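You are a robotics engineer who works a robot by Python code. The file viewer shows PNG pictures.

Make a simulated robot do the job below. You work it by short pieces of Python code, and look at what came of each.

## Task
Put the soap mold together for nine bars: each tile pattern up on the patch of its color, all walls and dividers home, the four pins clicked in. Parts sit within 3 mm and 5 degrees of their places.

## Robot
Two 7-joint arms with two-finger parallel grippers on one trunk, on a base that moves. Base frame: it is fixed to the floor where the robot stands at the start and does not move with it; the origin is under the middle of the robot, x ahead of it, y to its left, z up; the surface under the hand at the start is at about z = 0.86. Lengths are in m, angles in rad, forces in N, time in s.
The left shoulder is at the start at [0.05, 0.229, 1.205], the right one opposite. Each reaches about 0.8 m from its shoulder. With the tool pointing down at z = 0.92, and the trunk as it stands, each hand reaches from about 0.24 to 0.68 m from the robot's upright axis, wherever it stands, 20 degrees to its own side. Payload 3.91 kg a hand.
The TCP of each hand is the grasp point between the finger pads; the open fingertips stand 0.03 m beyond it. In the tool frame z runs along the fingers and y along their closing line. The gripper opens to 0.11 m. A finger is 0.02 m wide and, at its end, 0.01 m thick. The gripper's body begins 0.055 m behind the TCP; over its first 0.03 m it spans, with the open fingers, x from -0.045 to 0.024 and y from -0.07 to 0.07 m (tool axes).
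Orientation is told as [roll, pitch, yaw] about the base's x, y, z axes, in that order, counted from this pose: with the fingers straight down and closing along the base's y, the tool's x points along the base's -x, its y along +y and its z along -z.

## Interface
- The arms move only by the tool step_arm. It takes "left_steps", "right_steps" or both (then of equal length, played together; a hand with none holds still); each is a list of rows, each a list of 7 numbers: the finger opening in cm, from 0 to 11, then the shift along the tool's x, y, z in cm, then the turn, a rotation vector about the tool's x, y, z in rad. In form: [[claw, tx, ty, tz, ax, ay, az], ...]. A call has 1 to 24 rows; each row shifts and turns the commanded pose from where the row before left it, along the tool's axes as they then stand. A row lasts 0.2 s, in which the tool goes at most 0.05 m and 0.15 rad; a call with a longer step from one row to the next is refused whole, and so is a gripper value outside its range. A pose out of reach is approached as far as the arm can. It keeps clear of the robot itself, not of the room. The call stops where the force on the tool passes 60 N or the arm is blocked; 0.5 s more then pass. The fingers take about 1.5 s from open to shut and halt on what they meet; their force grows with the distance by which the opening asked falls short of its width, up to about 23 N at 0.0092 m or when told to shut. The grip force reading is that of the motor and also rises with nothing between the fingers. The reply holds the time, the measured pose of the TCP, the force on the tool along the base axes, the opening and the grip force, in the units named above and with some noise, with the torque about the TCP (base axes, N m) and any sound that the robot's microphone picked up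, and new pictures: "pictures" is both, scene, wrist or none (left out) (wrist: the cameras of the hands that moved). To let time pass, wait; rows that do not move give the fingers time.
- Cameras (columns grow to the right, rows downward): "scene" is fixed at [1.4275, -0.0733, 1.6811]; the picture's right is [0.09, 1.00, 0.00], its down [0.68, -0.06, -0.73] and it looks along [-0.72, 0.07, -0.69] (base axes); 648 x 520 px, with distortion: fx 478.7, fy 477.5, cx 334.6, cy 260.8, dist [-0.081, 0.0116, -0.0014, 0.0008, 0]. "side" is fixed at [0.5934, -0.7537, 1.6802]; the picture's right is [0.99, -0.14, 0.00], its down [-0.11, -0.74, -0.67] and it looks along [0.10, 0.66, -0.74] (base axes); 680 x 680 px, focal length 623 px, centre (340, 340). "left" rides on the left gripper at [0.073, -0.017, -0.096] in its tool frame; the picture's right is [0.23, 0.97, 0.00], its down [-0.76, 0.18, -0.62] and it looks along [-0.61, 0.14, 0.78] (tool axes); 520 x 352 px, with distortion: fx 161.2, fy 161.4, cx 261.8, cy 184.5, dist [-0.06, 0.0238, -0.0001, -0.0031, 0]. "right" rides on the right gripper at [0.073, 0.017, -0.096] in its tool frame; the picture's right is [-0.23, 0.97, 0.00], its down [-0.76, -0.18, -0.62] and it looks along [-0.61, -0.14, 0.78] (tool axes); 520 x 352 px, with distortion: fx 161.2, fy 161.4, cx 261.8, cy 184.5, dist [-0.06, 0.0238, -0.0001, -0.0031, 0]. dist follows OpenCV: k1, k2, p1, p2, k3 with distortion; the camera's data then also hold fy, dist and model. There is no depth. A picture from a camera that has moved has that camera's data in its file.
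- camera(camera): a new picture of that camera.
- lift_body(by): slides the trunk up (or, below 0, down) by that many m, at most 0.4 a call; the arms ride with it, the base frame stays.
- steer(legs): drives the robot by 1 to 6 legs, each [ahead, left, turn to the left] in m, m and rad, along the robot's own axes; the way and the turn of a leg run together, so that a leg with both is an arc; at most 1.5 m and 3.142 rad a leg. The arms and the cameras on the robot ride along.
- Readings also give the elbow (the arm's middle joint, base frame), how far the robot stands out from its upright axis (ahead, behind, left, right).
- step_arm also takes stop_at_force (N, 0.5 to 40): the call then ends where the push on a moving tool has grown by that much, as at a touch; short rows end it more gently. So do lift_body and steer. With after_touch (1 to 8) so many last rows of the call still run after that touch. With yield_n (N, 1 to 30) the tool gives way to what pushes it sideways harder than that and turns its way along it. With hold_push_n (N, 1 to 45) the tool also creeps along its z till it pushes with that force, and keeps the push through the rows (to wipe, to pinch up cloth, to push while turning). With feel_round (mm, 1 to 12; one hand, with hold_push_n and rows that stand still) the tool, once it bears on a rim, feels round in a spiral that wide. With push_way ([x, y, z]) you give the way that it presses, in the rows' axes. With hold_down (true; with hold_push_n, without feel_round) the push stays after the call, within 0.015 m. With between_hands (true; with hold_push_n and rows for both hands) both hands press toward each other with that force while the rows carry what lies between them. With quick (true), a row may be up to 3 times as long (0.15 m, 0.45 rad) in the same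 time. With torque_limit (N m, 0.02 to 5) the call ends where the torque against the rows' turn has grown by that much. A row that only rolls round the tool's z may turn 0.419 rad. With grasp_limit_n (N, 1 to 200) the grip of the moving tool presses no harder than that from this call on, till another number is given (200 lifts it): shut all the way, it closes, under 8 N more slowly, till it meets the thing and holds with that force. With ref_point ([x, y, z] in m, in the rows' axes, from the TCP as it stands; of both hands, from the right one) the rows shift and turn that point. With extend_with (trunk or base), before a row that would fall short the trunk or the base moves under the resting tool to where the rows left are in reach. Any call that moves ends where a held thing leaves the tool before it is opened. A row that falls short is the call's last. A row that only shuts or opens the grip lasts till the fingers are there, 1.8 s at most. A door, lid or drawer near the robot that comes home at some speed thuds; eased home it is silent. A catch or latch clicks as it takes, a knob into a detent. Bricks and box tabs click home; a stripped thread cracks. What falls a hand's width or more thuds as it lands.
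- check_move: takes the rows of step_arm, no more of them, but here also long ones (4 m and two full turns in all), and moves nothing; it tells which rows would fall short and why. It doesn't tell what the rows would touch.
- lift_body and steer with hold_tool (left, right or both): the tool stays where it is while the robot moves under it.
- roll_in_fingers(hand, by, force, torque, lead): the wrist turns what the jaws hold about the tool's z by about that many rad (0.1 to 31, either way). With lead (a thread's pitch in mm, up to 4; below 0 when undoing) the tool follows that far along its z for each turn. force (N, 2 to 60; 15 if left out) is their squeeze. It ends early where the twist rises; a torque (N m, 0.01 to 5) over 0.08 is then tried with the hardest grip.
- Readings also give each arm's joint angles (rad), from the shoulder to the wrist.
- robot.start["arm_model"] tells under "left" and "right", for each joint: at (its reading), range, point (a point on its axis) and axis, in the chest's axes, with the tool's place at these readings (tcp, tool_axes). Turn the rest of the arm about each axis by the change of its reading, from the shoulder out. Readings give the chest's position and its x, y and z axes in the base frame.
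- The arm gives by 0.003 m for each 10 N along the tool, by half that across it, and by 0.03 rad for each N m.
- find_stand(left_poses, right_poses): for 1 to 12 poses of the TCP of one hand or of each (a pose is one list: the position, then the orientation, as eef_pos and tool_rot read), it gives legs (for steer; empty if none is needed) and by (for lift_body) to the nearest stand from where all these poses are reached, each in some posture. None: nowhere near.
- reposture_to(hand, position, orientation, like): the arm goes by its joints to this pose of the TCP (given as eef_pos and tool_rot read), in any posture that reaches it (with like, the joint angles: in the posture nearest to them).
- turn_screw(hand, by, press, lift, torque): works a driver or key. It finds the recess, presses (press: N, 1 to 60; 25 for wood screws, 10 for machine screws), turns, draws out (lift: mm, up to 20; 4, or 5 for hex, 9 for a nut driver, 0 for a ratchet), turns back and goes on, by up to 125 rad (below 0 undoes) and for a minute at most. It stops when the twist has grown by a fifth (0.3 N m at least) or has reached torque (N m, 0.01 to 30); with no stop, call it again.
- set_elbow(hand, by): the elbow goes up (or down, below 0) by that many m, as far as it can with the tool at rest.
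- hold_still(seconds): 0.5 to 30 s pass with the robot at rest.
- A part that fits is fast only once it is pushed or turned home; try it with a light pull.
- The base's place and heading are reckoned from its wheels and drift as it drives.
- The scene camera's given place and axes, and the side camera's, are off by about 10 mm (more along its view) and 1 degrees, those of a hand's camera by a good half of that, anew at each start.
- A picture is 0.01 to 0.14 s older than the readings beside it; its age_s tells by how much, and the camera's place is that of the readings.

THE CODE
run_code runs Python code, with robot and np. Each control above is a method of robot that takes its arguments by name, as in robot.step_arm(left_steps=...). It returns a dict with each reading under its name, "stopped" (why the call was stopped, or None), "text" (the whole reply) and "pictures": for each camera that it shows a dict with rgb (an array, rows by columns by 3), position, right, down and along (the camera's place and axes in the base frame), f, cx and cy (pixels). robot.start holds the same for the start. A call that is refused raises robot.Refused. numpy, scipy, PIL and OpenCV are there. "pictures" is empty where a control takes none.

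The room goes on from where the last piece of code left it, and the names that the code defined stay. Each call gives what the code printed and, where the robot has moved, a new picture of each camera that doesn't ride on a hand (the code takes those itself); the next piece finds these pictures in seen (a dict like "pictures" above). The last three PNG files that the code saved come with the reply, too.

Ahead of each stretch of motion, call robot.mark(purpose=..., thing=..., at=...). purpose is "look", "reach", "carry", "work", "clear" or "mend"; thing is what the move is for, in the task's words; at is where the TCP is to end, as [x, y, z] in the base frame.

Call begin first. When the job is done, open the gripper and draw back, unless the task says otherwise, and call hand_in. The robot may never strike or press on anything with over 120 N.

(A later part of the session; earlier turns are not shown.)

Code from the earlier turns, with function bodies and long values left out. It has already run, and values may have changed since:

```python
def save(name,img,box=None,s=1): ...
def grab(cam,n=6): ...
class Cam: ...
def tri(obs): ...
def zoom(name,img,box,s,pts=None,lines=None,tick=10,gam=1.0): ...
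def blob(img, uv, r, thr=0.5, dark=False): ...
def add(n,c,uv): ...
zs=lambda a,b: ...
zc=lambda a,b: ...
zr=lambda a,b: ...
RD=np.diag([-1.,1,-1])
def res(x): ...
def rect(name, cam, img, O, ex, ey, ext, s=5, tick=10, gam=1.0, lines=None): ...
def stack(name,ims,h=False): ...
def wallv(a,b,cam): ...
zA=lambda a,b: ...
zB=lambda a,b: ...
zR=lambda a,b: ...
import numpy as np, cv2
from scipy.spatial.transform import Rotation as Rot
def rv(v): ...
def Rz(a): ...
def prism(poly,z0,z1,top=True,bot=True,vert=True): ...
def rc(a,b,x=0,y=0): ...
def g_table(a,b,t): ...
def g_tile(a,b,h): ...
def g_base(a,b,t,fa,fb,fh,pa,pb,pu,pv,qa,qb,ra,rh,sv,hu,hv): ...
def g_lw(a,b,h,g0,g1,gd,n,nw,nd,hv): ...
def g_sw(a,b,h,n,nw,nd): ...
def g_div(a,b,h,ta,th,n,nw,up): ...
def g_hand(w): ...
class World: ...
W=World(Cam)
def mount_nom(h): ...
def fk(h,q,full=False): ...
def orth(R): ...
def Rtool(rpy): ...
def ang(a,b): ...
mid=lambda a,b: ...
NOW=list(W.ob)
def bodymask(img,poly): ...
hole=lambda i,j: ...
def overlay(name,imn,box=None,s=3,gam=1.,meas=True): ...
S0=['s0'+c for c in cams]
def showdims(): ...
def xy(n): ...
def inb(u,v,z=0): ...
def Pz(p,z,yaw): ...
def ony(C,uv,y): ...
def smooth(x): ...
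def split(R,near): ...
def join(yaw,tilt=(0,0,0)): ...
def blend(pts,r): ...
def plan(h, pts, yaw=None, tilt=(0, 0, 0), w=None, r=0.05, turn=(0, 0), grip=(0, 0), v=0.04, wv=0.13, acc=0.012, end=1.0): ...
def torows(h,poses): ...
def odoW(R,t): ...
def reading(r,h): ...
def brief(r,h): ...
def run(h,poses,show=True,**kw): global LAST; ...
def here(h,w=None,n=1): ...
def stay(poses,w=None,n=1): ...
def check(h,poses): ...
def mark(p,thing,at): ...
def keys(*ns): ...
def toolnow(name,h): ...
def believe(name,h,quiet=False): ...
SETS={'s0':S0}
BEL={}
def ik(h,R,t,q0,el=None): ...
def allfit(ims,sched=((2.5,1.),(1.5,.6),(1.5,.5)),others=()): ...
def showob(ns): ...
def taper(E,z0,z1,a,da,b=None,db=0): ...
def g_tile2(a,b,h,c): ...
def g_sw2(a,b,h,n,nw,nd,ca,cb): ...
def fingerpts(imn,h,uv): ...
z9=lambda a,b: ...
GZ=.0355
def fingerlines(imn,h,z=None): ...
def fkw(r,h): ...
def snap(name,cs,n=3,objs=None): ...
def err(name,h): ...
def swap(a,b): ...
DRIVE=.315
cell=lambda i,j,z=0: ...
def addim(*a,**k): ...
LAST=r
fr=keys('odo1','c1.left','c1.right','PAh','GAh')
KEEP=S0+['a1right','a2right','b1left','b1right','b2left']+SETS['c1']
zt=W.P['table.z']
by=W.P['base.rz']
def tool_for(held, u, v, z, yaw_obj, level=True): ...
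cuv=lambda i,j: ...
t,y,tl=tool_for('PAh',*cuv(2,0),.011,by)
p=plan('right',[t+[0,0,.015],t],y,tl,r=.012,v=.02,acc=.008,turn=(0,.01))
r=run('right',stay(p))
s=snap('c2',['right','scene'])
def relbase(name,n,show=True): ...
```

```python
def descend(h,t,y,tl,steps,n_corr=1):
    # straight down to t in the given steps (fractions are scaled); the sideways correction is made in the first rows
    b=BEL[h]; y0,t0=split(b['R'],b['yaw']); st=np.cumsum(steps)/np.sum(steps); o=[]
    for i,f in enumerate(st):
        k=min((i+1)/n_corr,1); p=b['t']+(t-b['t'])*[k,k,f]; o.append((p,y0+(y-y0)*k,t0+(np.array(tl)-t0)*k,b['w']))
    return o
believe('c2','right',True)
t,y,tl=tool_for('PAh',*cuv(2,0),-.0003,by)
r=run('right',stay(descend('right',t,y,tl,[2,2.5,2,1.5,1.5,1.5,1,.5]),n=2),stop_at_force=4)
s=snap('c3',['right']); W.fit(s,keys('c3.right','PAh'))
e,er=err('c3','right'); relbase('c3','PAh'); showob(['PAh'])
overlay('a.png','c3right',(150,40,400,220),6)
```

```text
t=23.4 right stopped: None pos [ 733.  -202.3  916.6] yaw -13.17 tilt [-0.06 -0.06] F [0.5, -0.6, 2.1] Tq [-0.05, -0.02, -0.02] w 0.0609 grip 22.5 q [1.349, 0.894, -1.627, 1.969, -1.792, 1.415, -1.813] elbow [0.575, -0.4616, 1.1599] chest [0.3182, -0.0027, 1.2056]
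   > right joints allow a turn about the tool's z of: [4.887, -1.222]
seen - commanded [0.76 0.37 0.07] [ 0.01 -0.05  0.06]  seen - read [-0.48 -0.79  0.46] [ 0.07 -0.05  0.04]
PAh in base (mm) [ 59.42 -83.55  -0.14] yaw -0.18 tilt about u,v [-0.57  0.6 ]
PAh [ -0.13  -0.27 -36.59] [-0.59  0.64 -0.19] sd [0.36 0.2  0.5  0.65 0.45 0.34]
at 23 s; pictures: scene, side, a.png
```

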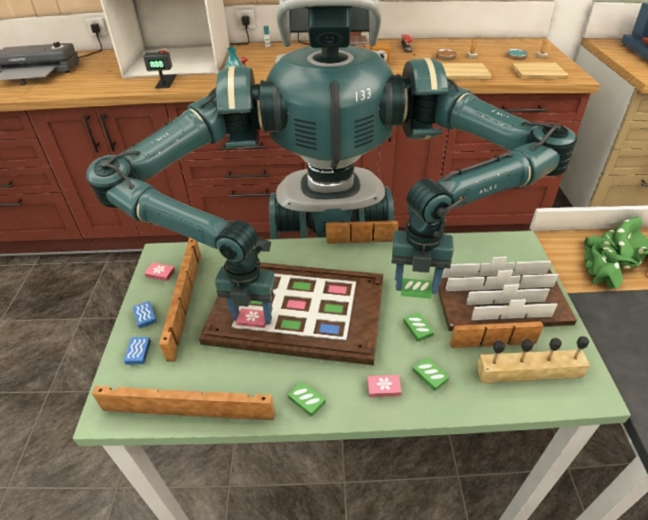

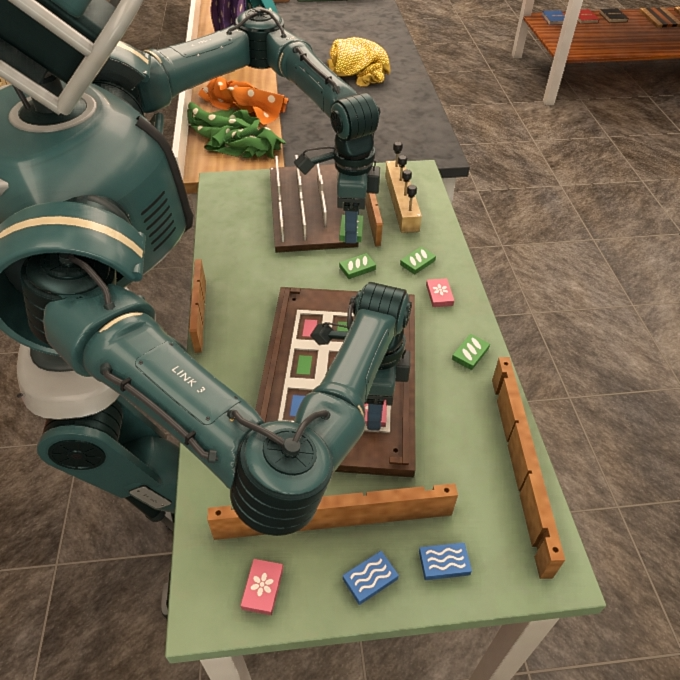

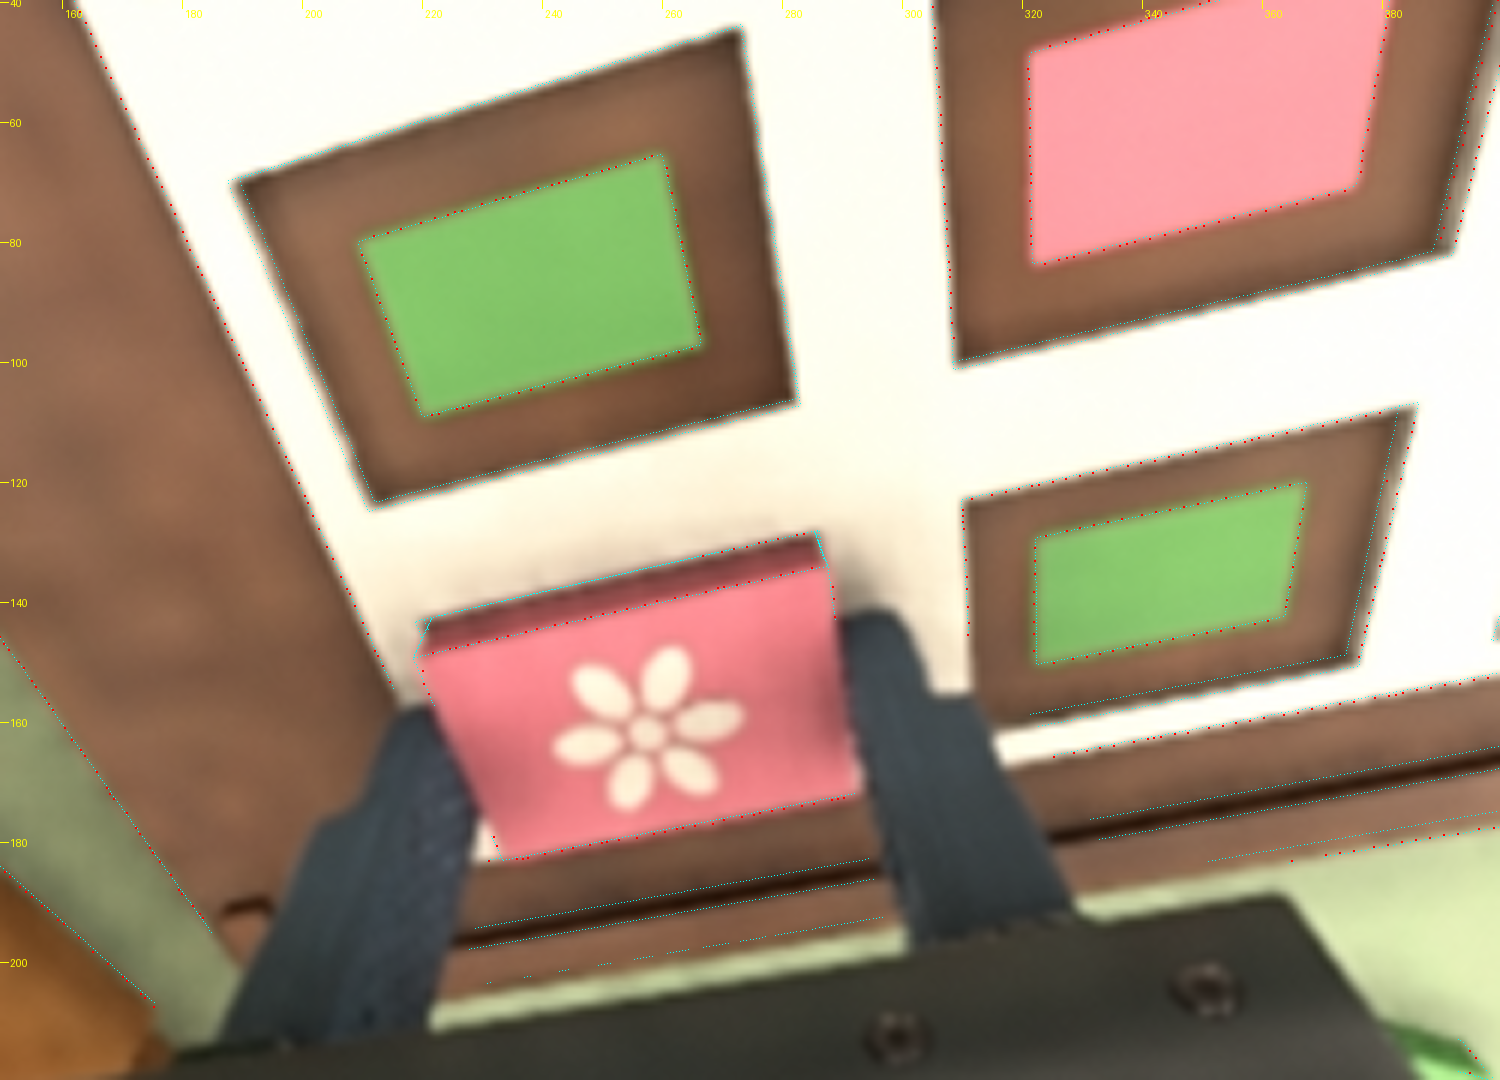

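```python
def settle(held,new,u,v,z,yaw,sig=None):
    W.add(new,W.ob[held][0],'base',[u,v,z,0,0,yaw],sig or[.001,.001,0,0,0,.02]); swap(held,new)
def to_grasp(h,n,yaw,w,zc,z=None,rise=.03,rr=.04,dz=.0005):
    b=BEL[h]['t']; g=np.array([*xy(n),zt+GZ+dz if z is None else z])
    return plan(h,[[b[0],b[1],zc],[g[0],g[1],zc],g],yaw,w=w,r=rr,turn=(rise,.05),grip=(rise,.04),v=.042,end=.5)
w0=BEL['right']['w']; BEL['right']['w']=.068
for yw in(W.P['PB.rz'],W.P['PB.rz']-np.pi/2):
    p=to_grasp('right','PB',yw,.074,zt+.125); check('right',p)
BEL['right']['w']=w0
```

```text
16 rows: every row is in reach
20 rows: every row is in reach
at 23 s; pictures: scene, side
```

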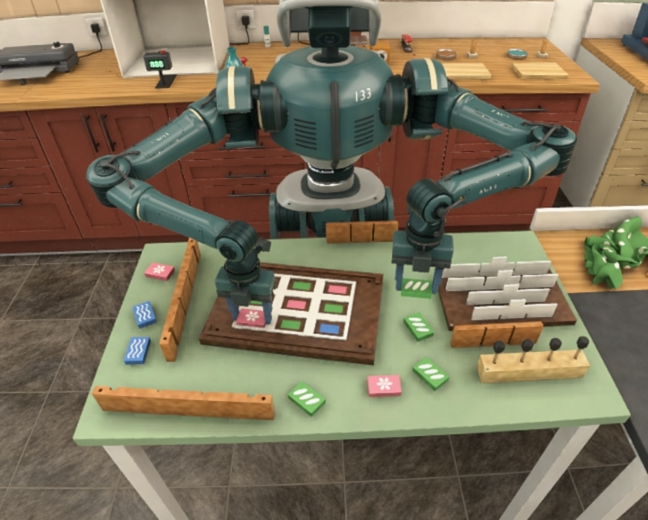

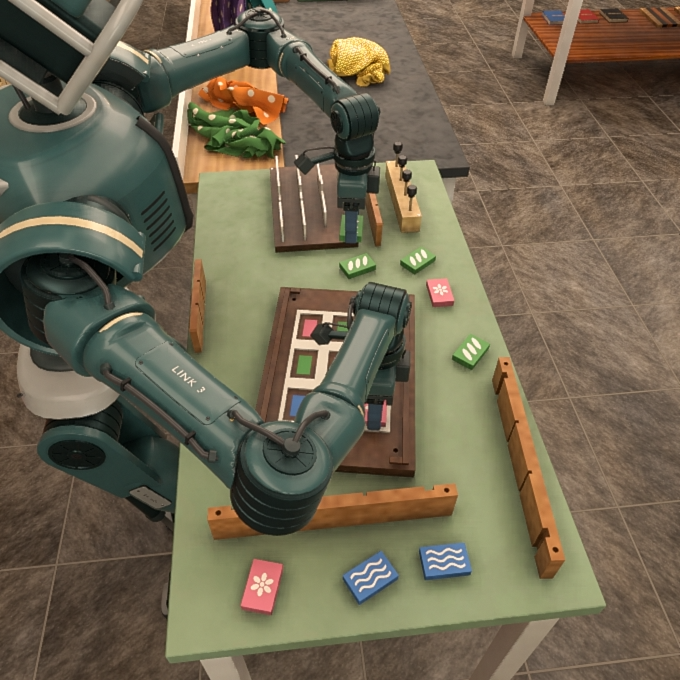

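```python
src4=r'''
def boxpts(B,d=.005):
    o=[]
    for b in B:
        ax=[np.linspace(b[2*k],b[2*k+1],max(2,int((b[2*k+1]-b[2*k])/d)+2)) for k in range(3)]
        g=np.stack(np.meshgrid(*ax,indexing='ij'),-1); m=np.ones(g.shape[:3],bool); m[1:-1,1:-1,1:-1]=False; o.append(g[m])
    return np.concatenate(o)
def oboxes(n):
    if W.ob[n][0]=='pin': h=W.P['P.h']; return [(-.01,.01,-.01,.01,h-.024,h),(-.003,.003,-.003,.003,0,h)]
    return W.geom(n)[1]
def handboxes(w):
    B=[(-.045,.026,-.075,.075,-.085,-.055),(-.055,.045,-.07,.07,-.13,-.07),(.055,.10,-.04,.04,-.13,-.085)]
    for s in(-1,1):
        for x,t,z0,z1 in[(.01,.010,0,.03),(.012,.016,-.045,.006),(.015,.022,-.06,-.04)]:
            y0,y1=sorted((s*w/2,s*(w/2+t))); B.append((-x,x,y0,y1,z0,z1))
    return B
def clearance(h,poses,held=None,lim=.02):
    b=BEL[h]; y0,t0=split(b['R'],b['yaw']); ps=[(b['t'],y0,t0,b['w'])]+list(poses); out={}
    sc=[(n,W.pose(n),np.array(oboxes(n))) for n in NOW if W.ob[n][1] not in('left','right')]
    hp=None
    if held: Rh,th=W.T(held); hp=(boxpts(oboxes(held))@Rh.T+th)@RD
    for i in range(len(ps)-1):
        for u in(.5,1):
            p,y,tl,g=[a+(c-a)*u for a,c in zip(ps[i],ps[i+1])]; R=join(y,tl)
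            if held: g=LAST[h+'_gripper_width']
            for nm,Pl in[('hand',boxpts(handboxes(g),.008)),('held',hp)]:
                if Pl is None: continue
                X=Pl@R.T+p
                for n,(Ro,to),B in sc:
                    L=(X-to)@Ro; lo=B[:,0::2].min(0); hi=B[:,1::2].max(0); k=((L>lo-lim)&(L<hi+lim)).all(1)
                    if not k.any(): continue
                    q=np.maximum(B[None,:,0::2]-L[k,None],L[k,None]-B[None,:,1::2]); d=(np.linalg.norm(np.maximum(q,0),axis=2)+np.minimum(q.max(2),0)).min()
                    if d<lim: out.setdefault(nm+'-'+n,{}); out[nm+'-'+n][i]=min(out[nm+'-'+n].get(i,1),d)
    print('clearance (row:mm):',{k:' '.join('%d:%.0f'%(i,d*1e3) for i,d in v.items()) for k,v in out.items()})
    return out
def release(h,w): return run(h,here(h,w),show=False)
def grasp(h,n,tag,w=0.,zoff=None,lim=.003,lines=False):
    s=snap(tag,[h]); W.fit(s,keys(tag+'.'+h)); e,er=err(tag,h); W.report(tag+h)
    R,t=toolnow(tag,h); U=R@RD; Ro,to=W.pose(n); l=U.T@(to-t); yw=W.P[n+'.rz']-split(R,BEL[h]['yaw'])[0]
    print(n,'in hand',(l*1e3).round(1),'yaw %.1f'%np.degrees(yw))
    if abs(e).max()>lim: print('NOT shut'); return False
    r=run(h,here(h,w))
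    W.add(n+'h',W.ob[n][0],h,[l[0],0,l[2],0,0,np.round(yw/(np.pi/2))*np.pi/2],[.0015,.0006,.001,.006,.012,.006]); swap(n,n+'h')
    return True
'''
exec(src4)
mark('clear','pink tile',BEL['right']['t']+[0,0,.05])
release('right',.068); settle('PAh','PAp',*cuv(2,0),0,0)
BEL['right']['t']=BEL['right']['t']+[.0005,.0002,0]
p=to_grasp('right','PB',W.P['PB.rz'],.074,zt+.125); clearance('right',p)
mark('reach','pink tile',p[-1][0])
r=run('right',stay(p))
grasp('right','PB','d1')
overlay('a.png','d1right',None,3)
```

```text
clearance (row:mm): {'hand-base': '0:6 1:18', 'hand-PAp': '0:3 1:8', 'hand-LW1': '12:19 13:19 14:19 15:19', 'hand-PB': '13:8 14:6 15:6', 'hand-table': '13:19 14:10 15:6'}
t=27.5 right stopped: None pos [ 540.6 -443.9  893.3] yaw -19.01 tilt [0.06 0.  ] F [-0.4, -0.8, -0.3] Tq [0.03, 0.02, -0.02] w 0.0742 grip 0.0 q [1.3, 1.927, -1.847, 2.255, -1.852, 1.101, -2.426] elbow [0.2876, -0.5296, 1.2233] chest [0.319, -0.0024, 1.2056]
   > right joints allow a turn about the tool's z of: [5.76, -0.524]
seen - commanded [ 0.46  0.8  -0.79] [-0.   -0.08  0.17]  seen - read [ 0.61 -0.66  0.33] [-0.07 -0.03  0.09]
d1right 794 edges med 0.16 px; table:108/0.10 base:220/0.15 PB:118/0.31 LW1:254/0.15 LW2:94/0.10
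PB in hand [ -0.2  -0.9 -35.2] yaw -0.2
t=28.6 right stopped: None pos [ 540.6 -443.9  893.4] yaw -19.01 tilt [0.06 0.  ] F [-0.1, -0.6, 0.0] Tq [0.0, -0.01, 0.02] w 0.061 grip 22.8 q [1.3, 1.927, -1.847, 2.255, -1.852, 1.101, -2.426] elbow [0.2876, -0.5296, 1.2233] chest [0.319, -0.0024, 1.2056]
   > right joints allow a turn about the tool's z of: [5.76, -0.524]
at 29 s; pictures: scene, side, a.png
```

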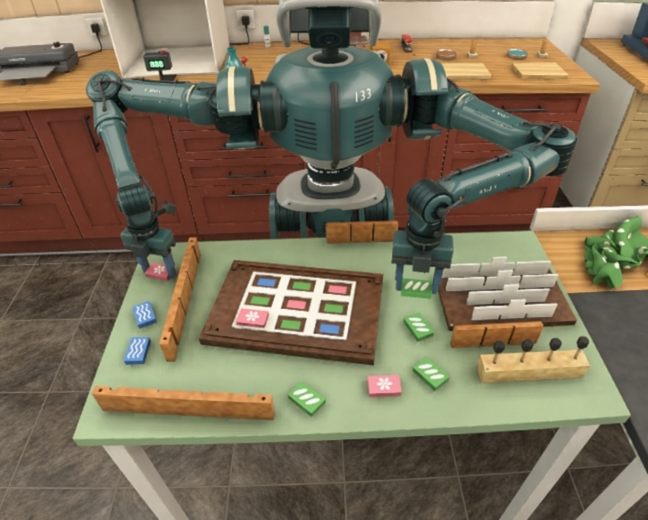

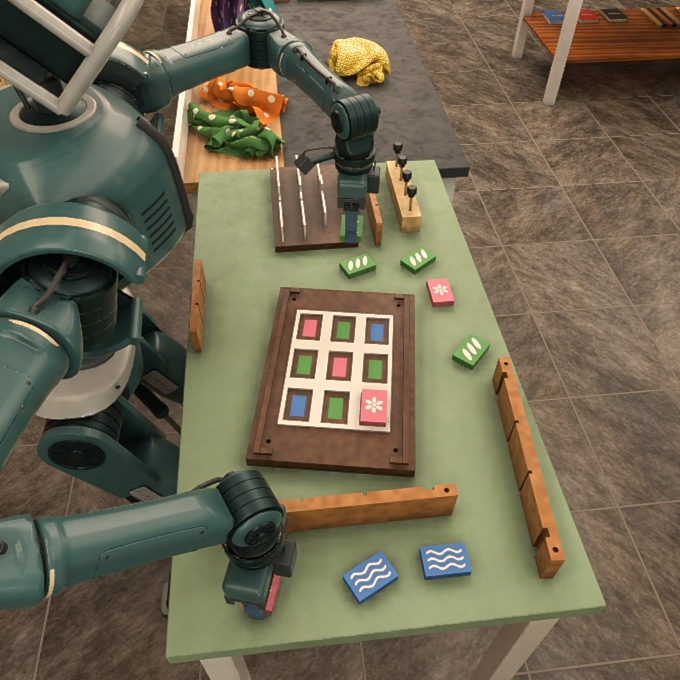

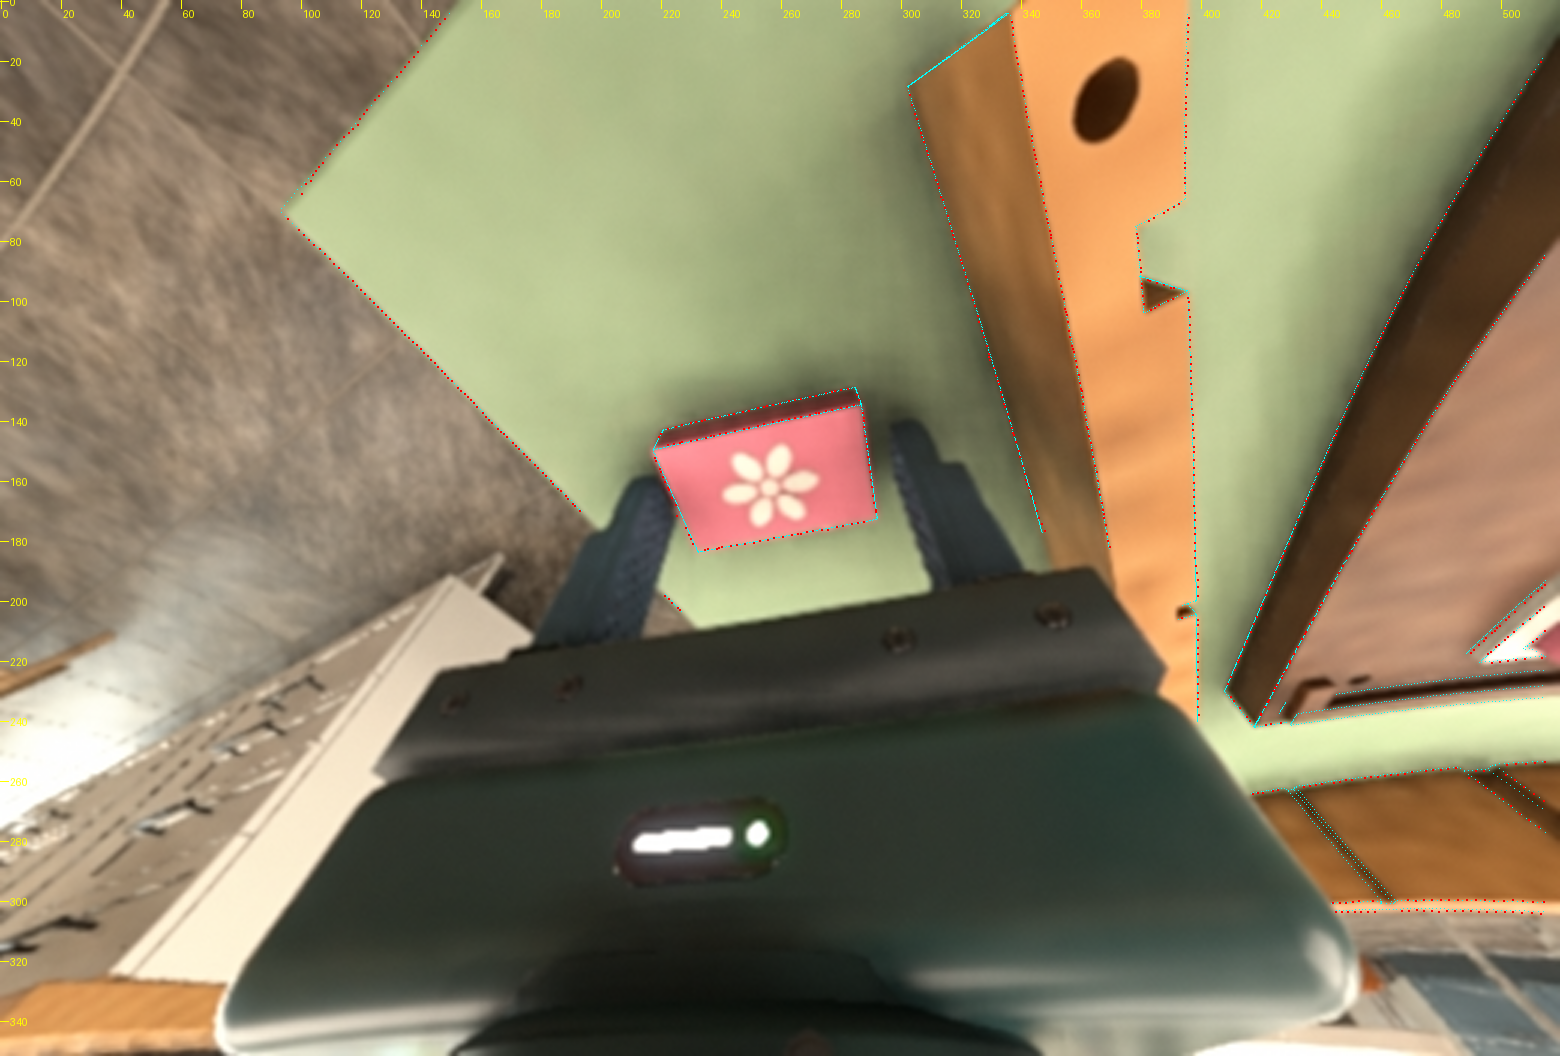

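```python
src5=r'''
def to_hover(h,held,u,v,z,yaw_obj,zc,rise=.03,rr=.035,v_=.042,level=True,end=.35):
    t,y,tl=tool_for(held,u,v,z,yaw_obj,level); b=BEL[h]['t']
    pts=([[b[0],b[1],zc]] if zc-b[2]>.02 else [])+[[t[0],t[1],zc],t]
    r2=min(rr,(zc-t[2])-.015)
    return plan(h,pts,y,tl,r=[rr,r2][-(len(pts)-1):],turn=(rise,zc-t[2]),v=v_,end=end)
def look(h,held,tag,cs=None,others=(),sched=((3,1.5),(2,.7),(1.5,.5)),extra=()):
    s=snap(tag,cs or[h]); W.fit(s,keys(tag+'.'+h,held,*extra),sched,others=others)
    e,er=err(tag,h); W.report(tag+h); showob([held]); return relbase(tag,held)
def tile_hover(h,n,ij,tag,zc,yaw_obj=None):
    yo=by if yaw_obj is None else yaw_obj
    p=to_hover(h,n+'h',*cuv(*ij),.0095,yo,zc); clearance(h,p,n+'h',.012); mark('carry',TN[n[0]],p[-1][0]-[0,0,.0095])
    r=run(h,stay(p,n=2))
    l,yw,tl=look(h,n+'h',tag); print('off',((l[:2]-cuv(*ij))*1e3).round(2))
def tile_down(h,n,ij,tag,prev,yaw_obj=None):
    yo=by if yaw_obj is None else yaw_obj
    believe(prev,h,True)
    t,y,tl=tool_for(n+'h',*cuv(*ij),-.0003,yo)
    r=run(h,stay(descend(h,t,y,tl,[1.5,2,2,1.5,1.5,1,.5]),n=2),stop_at_force=4)
    l,yw,tl=look(h,n+'h',tag,others=[prev+h]); print('off',((l[:2]-cuv(*ij))*1e3).round(2))
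    z=toolnow(tag,h)[1][2]-toolnow(prev,h)[1][2]+relbase(prev,n+'h',False)[0][2]; print('underside by hand travel %.1f mm'%(z*1e3))
    return z<.0012
TN={'P':'pink tile','G':'green tile','B':'blue tile'}
'''
exec(src5)
tile_hover('left','GA',(0,1),'e1',BEL['left']['t'][2]-.01)
overlay('a.png','e1left',(120,20,400,220),5)
```

```text
clearance (row:mm): {'held-base': '12:8 13:5', 'hand-base': '13:11'}
t=31.9 left stopped: None pos [636.5 -95.5 927.5] yaw -13.11 tilt [-0.11 -0.11] F [-0.2, -0.3, -0.3] Tq [-0.01, -0.03, 0.02] w 0.061 grip 23.3 q [1.442, -0.038, -1.737, 1.728, 1.415, -1.433, 1.557] elbow [0.6714, 0.1999, 1.1638] chest [0.319, -0.0024, 1.2052]
   > left joints allow a turn about the tool's z of: [4.538, -1.745]
seen - commanded [ 1.08 -1.36  0.77] [-0.02 -0.03  0.07]  seen - read [ 0.58 -0.51 -0.68] [ 0.11  0.02 -0.09]
e1left 1186 edges med 0.14 px; base:744/0.16 GAh:84/0.06 GB:63/0.12 LW1:70/0.27 SW2:92/0.10 rack:84/0.10 block:49/0.17
GAh [  0.34   0.04 -36.26] [-0.14  0.07  0.02] sd [0.13 0.14 0.35 0.81 0.37 0.28]
GAh in base (mm) [-57.4   -0.98   9.81] yaw 0.05 tilt about u,v [-0.16  0.03]
off [ 1.46 -0.98]
at 32 s; pictures: scene, side, a.png
```

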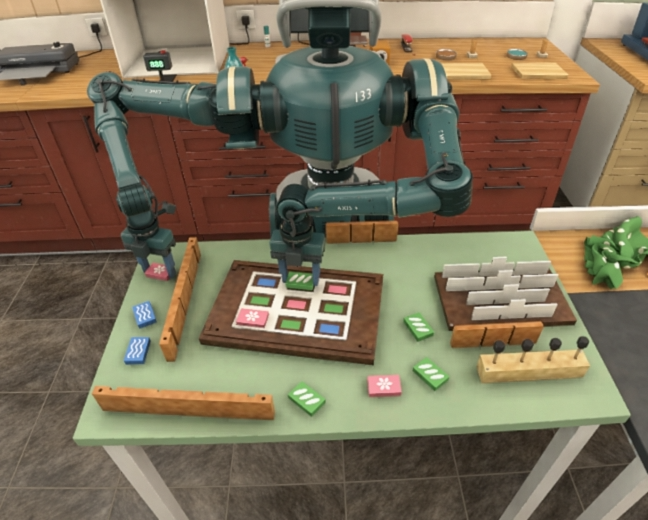

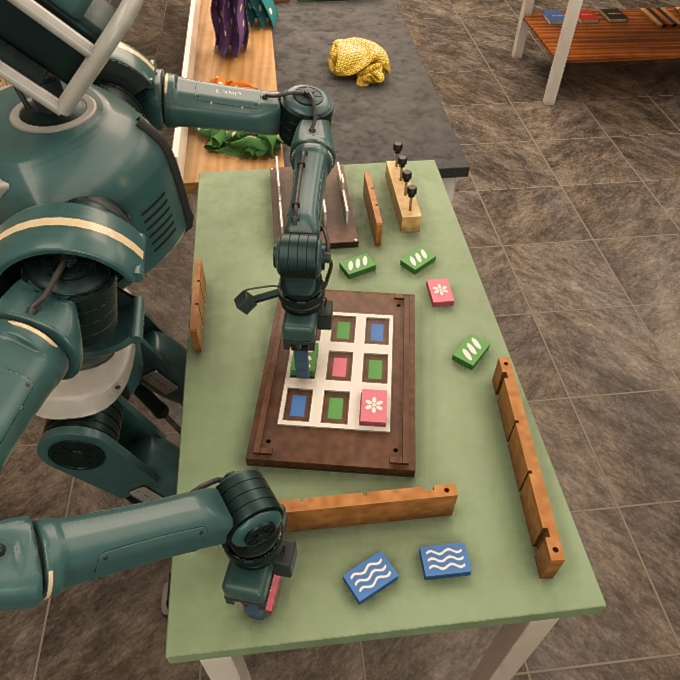

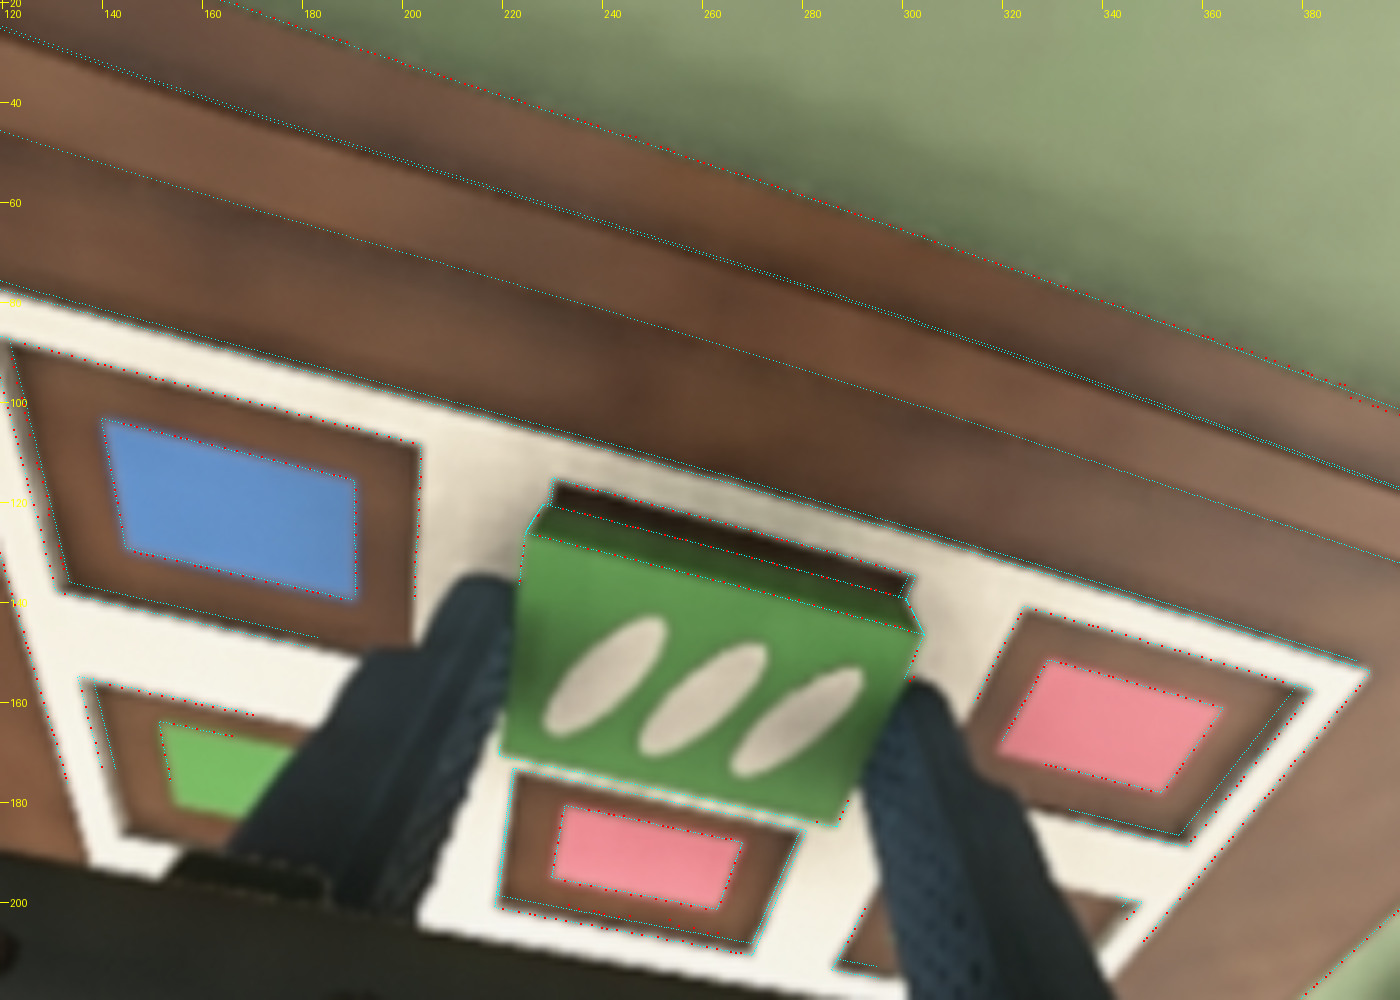

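```python
believe('e1','left',True)
t,y,tl=tool_for('GAh',*cuv(0,1),.006,by)
r=run('left',stay(descend('left',t,y,tl,[2,2]),n=1))
l,yw,_=look('left','GAh','e2',others=['e1left','c1left']); print('off',((l[:2]-cuv(0,1))*1e3).round(2))
```

```text
t=32.7 left stopped: None pos [636.  -92.9 923.6] yaw -13.11 tilt [-0.11 -0.11] F [-0.4, -0.1, -0.4] Tq [0.01, -0.01, -0.04] w 0.061 grip 23.0 q [1.435, -0.033, -1.744, 1.733, 1.407, -1.428, 1.56] elbow [0.6731, 0.2, 1.1598] chest [0.319, -0.0024, 1.2052]
   > left joints allow a turn about the tool's z of: [4.538, -1.745]
seen - commanded [ 0.15  1.02 -0.42] [0.   0.01 0.06]  seen - read [ 0.08 -0.96 -0.91] [ 0.1   0.02 -0.11]
e2left 1158 edges med 0.16 px; base:735/0.17 GAh:74/0.07 GB:57/0.12 LW1:58/0.30 SW2:105/0.12 rack:85/0.15 block:44/0.19
GAh [  0.41   0.04 -36.3 ] [0.12 0.03 0.1 ] sd [0.08 0.07 0.14 0.35 0.18 0.15]
GAh in base (mm) [-58.89   1.02   5.53] yaw 0.13 tilt about u,v [0.11 0.04]
off [-0.02  1.02]
at 33 s; pictures: scene, side
```

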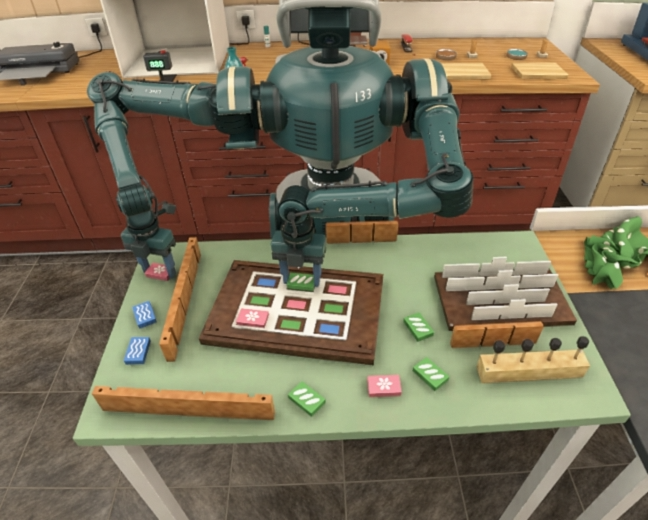

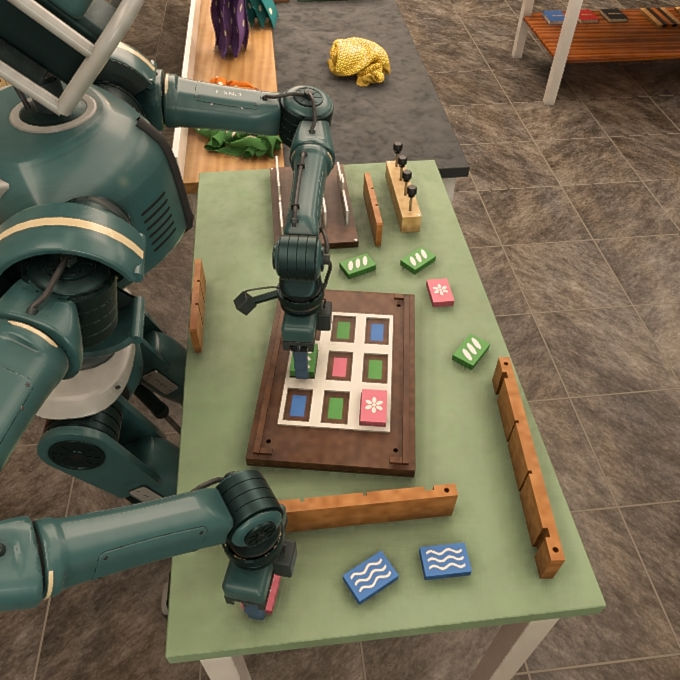

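```python
R,tt=toolnow('e2','left'); BEL['left']['t']=BEL['left']['t']+.75*(tt-BEL['left']['t'])
t,y,tl=tool_for('GAh',*cuv(0,1),-.0003,by)
r=run('left',stay(descend('left',t,y,tl,[.4,.6,1,1.2,1.2,1,.5]),n=2),stop_at_force=4)
l,yw,_=look('left','GAh','e3',others=['e1left','c1left']); print('off',((l[:2]-cuv(0,1))*1e3).round(2))
overlay('a.png','e3left',(120,20,400,220),5)
```

```text
t=34.7 left stopped: None pos [635.5 -95.2 917.8] yaw -13.11 tilt [-0.11 -0.11] F [-0.4, -1.1, 0.1] Tq [-0.03, -0.01, 0.02] w 0.061 grip 23.1 q [1.424, -0.037, -1.752, 1.724, 1.396, -1.419, 1.557] elbow [0.6724, 0.1951, 1.156] chest [0.319, -0.0024, 1.2052]
   > left joints allow a turn about the tool's z of: [4.538, -1.745]
seen - commanded [ 0.3  -0.16 -0.1 ] [-0.02 -0.01  0.12]  seen - read [ 0.81  0.08 -1.08] [ 0.08  0.03 -0.09]
e3left 1168 edges med 0.16 px; base:765/0.17 GAh:72/0.08 GB:59/0.12 LW1:51/0.28 SW2:97/0.15 rack:79/0.13 block:45/0.23
GAh [  0.39   0.04 -36.27] [0.08 0.09 0.08] sd [0.09 0.07 0.15 0.35 0.19 0.16]
GAh in base (mm) [-58.55  -0.09  -0.36] yaw 0.10 tilt about u,v [0.07 0.07]
off [ 0.32 -0.09]
at 35 s; pictures: scene, side, a.png
```

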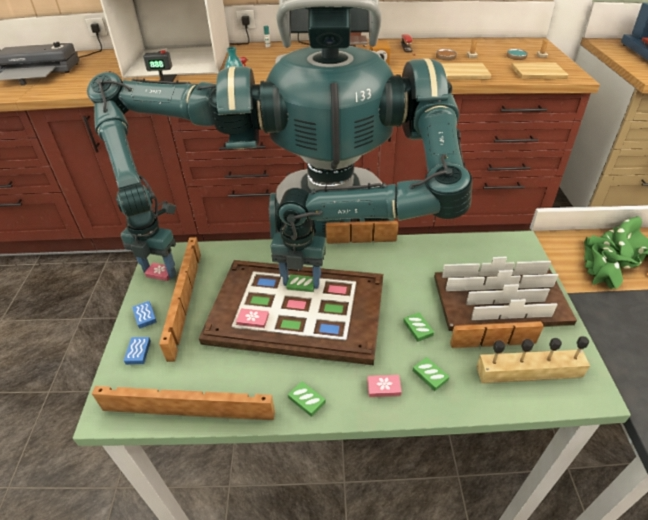

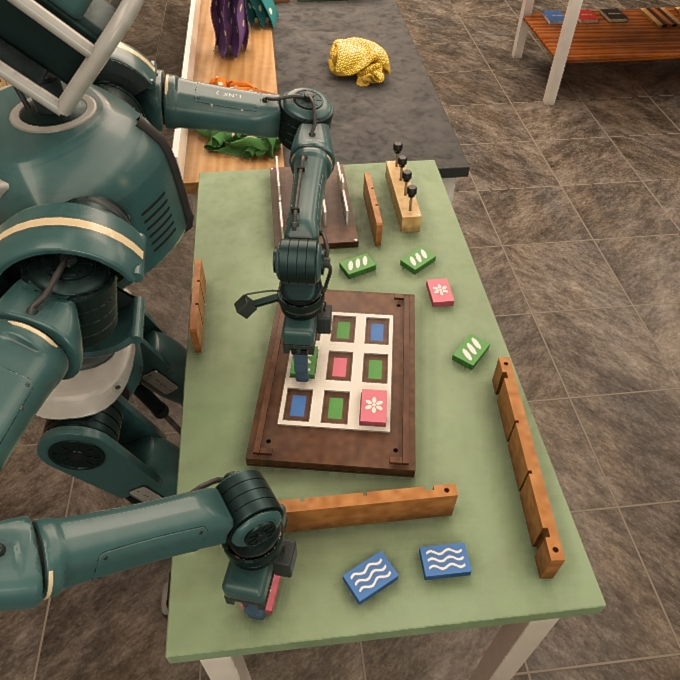

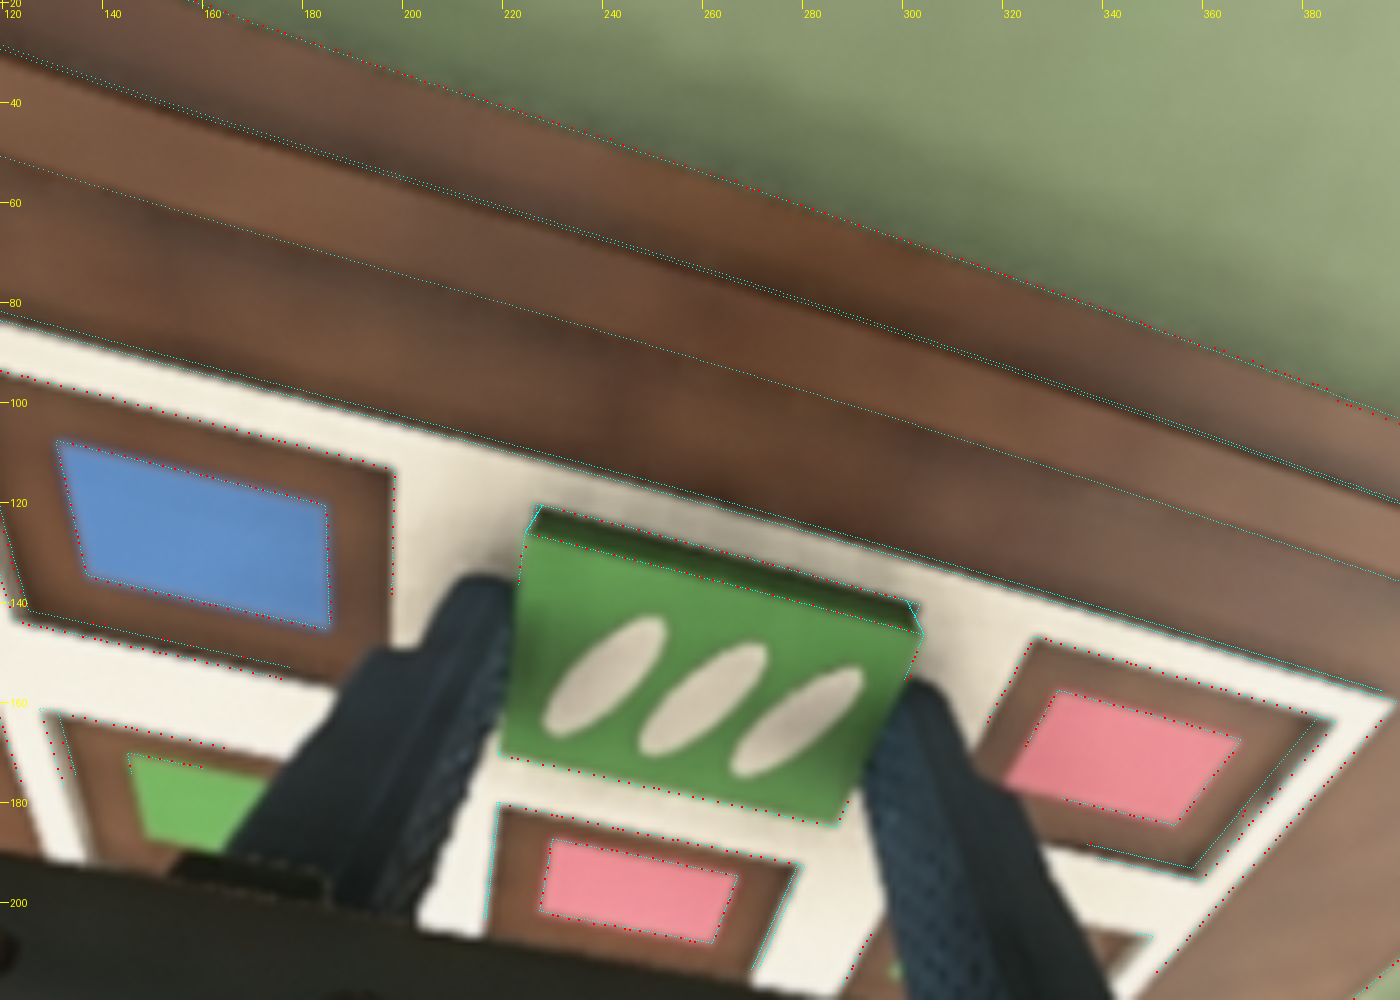

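```python
def next_tile(h,n_done,ij,n,tag,zc,yaw=None,w=.074,yaw_obj=0.,wrel=.068):
    mark('clear',TN[n_done[0]],BEL[h]['t']+[0,0,.04])
    w0=BEL[h]['w']; BEL[h]['w']=wrel; settle(n_done+'h',n_done+'p',*cuv(*ij),0,yaw_obj)
    p=to_grasp(h,n,W.P[n+'.rz'] if yaw is None else yaw,w,zc); c=clearance(h,p,lim=.015)
    txt=robot.check_move(**{h+'_steps':torows(h,p)[:24]})['text']; BEL[h]['w']=w0
    release(h,wrel)
    if 'every row' not in txt or min([min(v.values()) for v in c.values()])<.002: print('HOLD',txt); return False
    mark('reach',TN[n[0]],p[-1][0]); run(h,stay(p))
    return grasp(h,n,tag)
ok=next_tile('left','GA',(0,1),'GB','f1',zt+.10)
if ok: tile_hover('left','GB',(2,1),'f2',zt+.105)
```

```text
clearance (row:mm): {'hand-base': '0:5', 'hand-GAp': '0:3 1:8', 'hand-GB': '12:8 13:6 14:6', 'hand-table': '13:10 14:6'}
t=38.7 left stopped: None pos [768.2 152.8 896. ] yaw -71.27 tilt [ 0.17 -0.06] F [0.2, 0.0, 0.1] Tq [0.04, -0.01, 0.0] w 0.0744 grip 0.1 q [1.452, 0.665, -1.789, 1.768, 1.414, -1.302, -0.108] elbow [0.6214, 0.405, 1.1675] chest [0.3186, -0.0031, 1.2024]
   > left joints allow a turn about the tool's z of: [2.793, -3.142]
seen - commanded [-1.25  0.26  1.01] [-0.04 -0.25  0.13]  seen - read [ 0.61  0.53 -0.27] [-0.06 -0.12 -0.07]
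f1left 710 edges med 0.16 px; table:43/0.22 base:119/0.14 GB:138/0.22 GC:40/0.12 SW2:154/0.13 rack:157/0.21 block:59/0.11
GB in hand [  0.6   0.9 -37. ] yaw -0.1
t=39.8 left stopped: None pos [768.1 152.6 896. ] yaw -71.27 tilt [ 0.17 -0.06] F [0.4, 1.3, 0.0] Tq [0.0, 0.02, 0.01] w 0.0611 grip 22.9 q [1.452, 0.665, -1.789, 1.77, 1.414, -1.302, -0.108] elbow [0.6214, 0.405, 1.1675] chest [0.3185, -0.0031, 1.2024]
   > left joints allow a turn about the tool's z of: [2.793, -3.142]
clearance (row:mm): {'hand-table': '0:10', 'held-table': '0:3', 'held-base': '14:8 15:6'}
t=43.5 left stopped: None pos [ 751.2 -122.3  928.2] yaw -13.51 tilt [-0.23 -0.17] F [0.4, -0.6, -0.2] Tq [-0.01, -0.02, -0.02] w 0.0611 grip 23.0 q [1.459, -0.141, -1.717, 1.232, 1.508, -1.405, 1.148] elbow [0.6708, 0.1643, 1.1654] chest [0.3177, -0.0026, 1.204]
   > left joints allow a turn about the tool's z of: [4.014, -1.92]
seen - commanded [1.02 0.03 0.75] [-0.24 -0.1  -0.38]  seen - read [ 0.01  0.39 -0.3 ] [ 0.07 -0.02 -0.08]
f2left 1396 edges med 0.14 px; table:46/0.09 base:952/0.14 PAp:50/1.13 PC:8/0.25 GAp:4/0.38 GBh:112/0.08 GC:64/0.14 LW1:112/0.17 LW2:7/0.06 SW2:4/0.09 block:37/0.09
GBh [ 6.400e-01  1.000e-02 -3.682e+01] [-0.05  0.05  0.31] sd [0.11 0.08 0.19 0.28 0.28 0.16]
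GBh in base (mm) [60.02  0.13 10.44] yaw -0.06 tilt about u,v [-0.26 -0.1 ]
off [1.15 0.13]
at 44 s; pictures: scene, side
```

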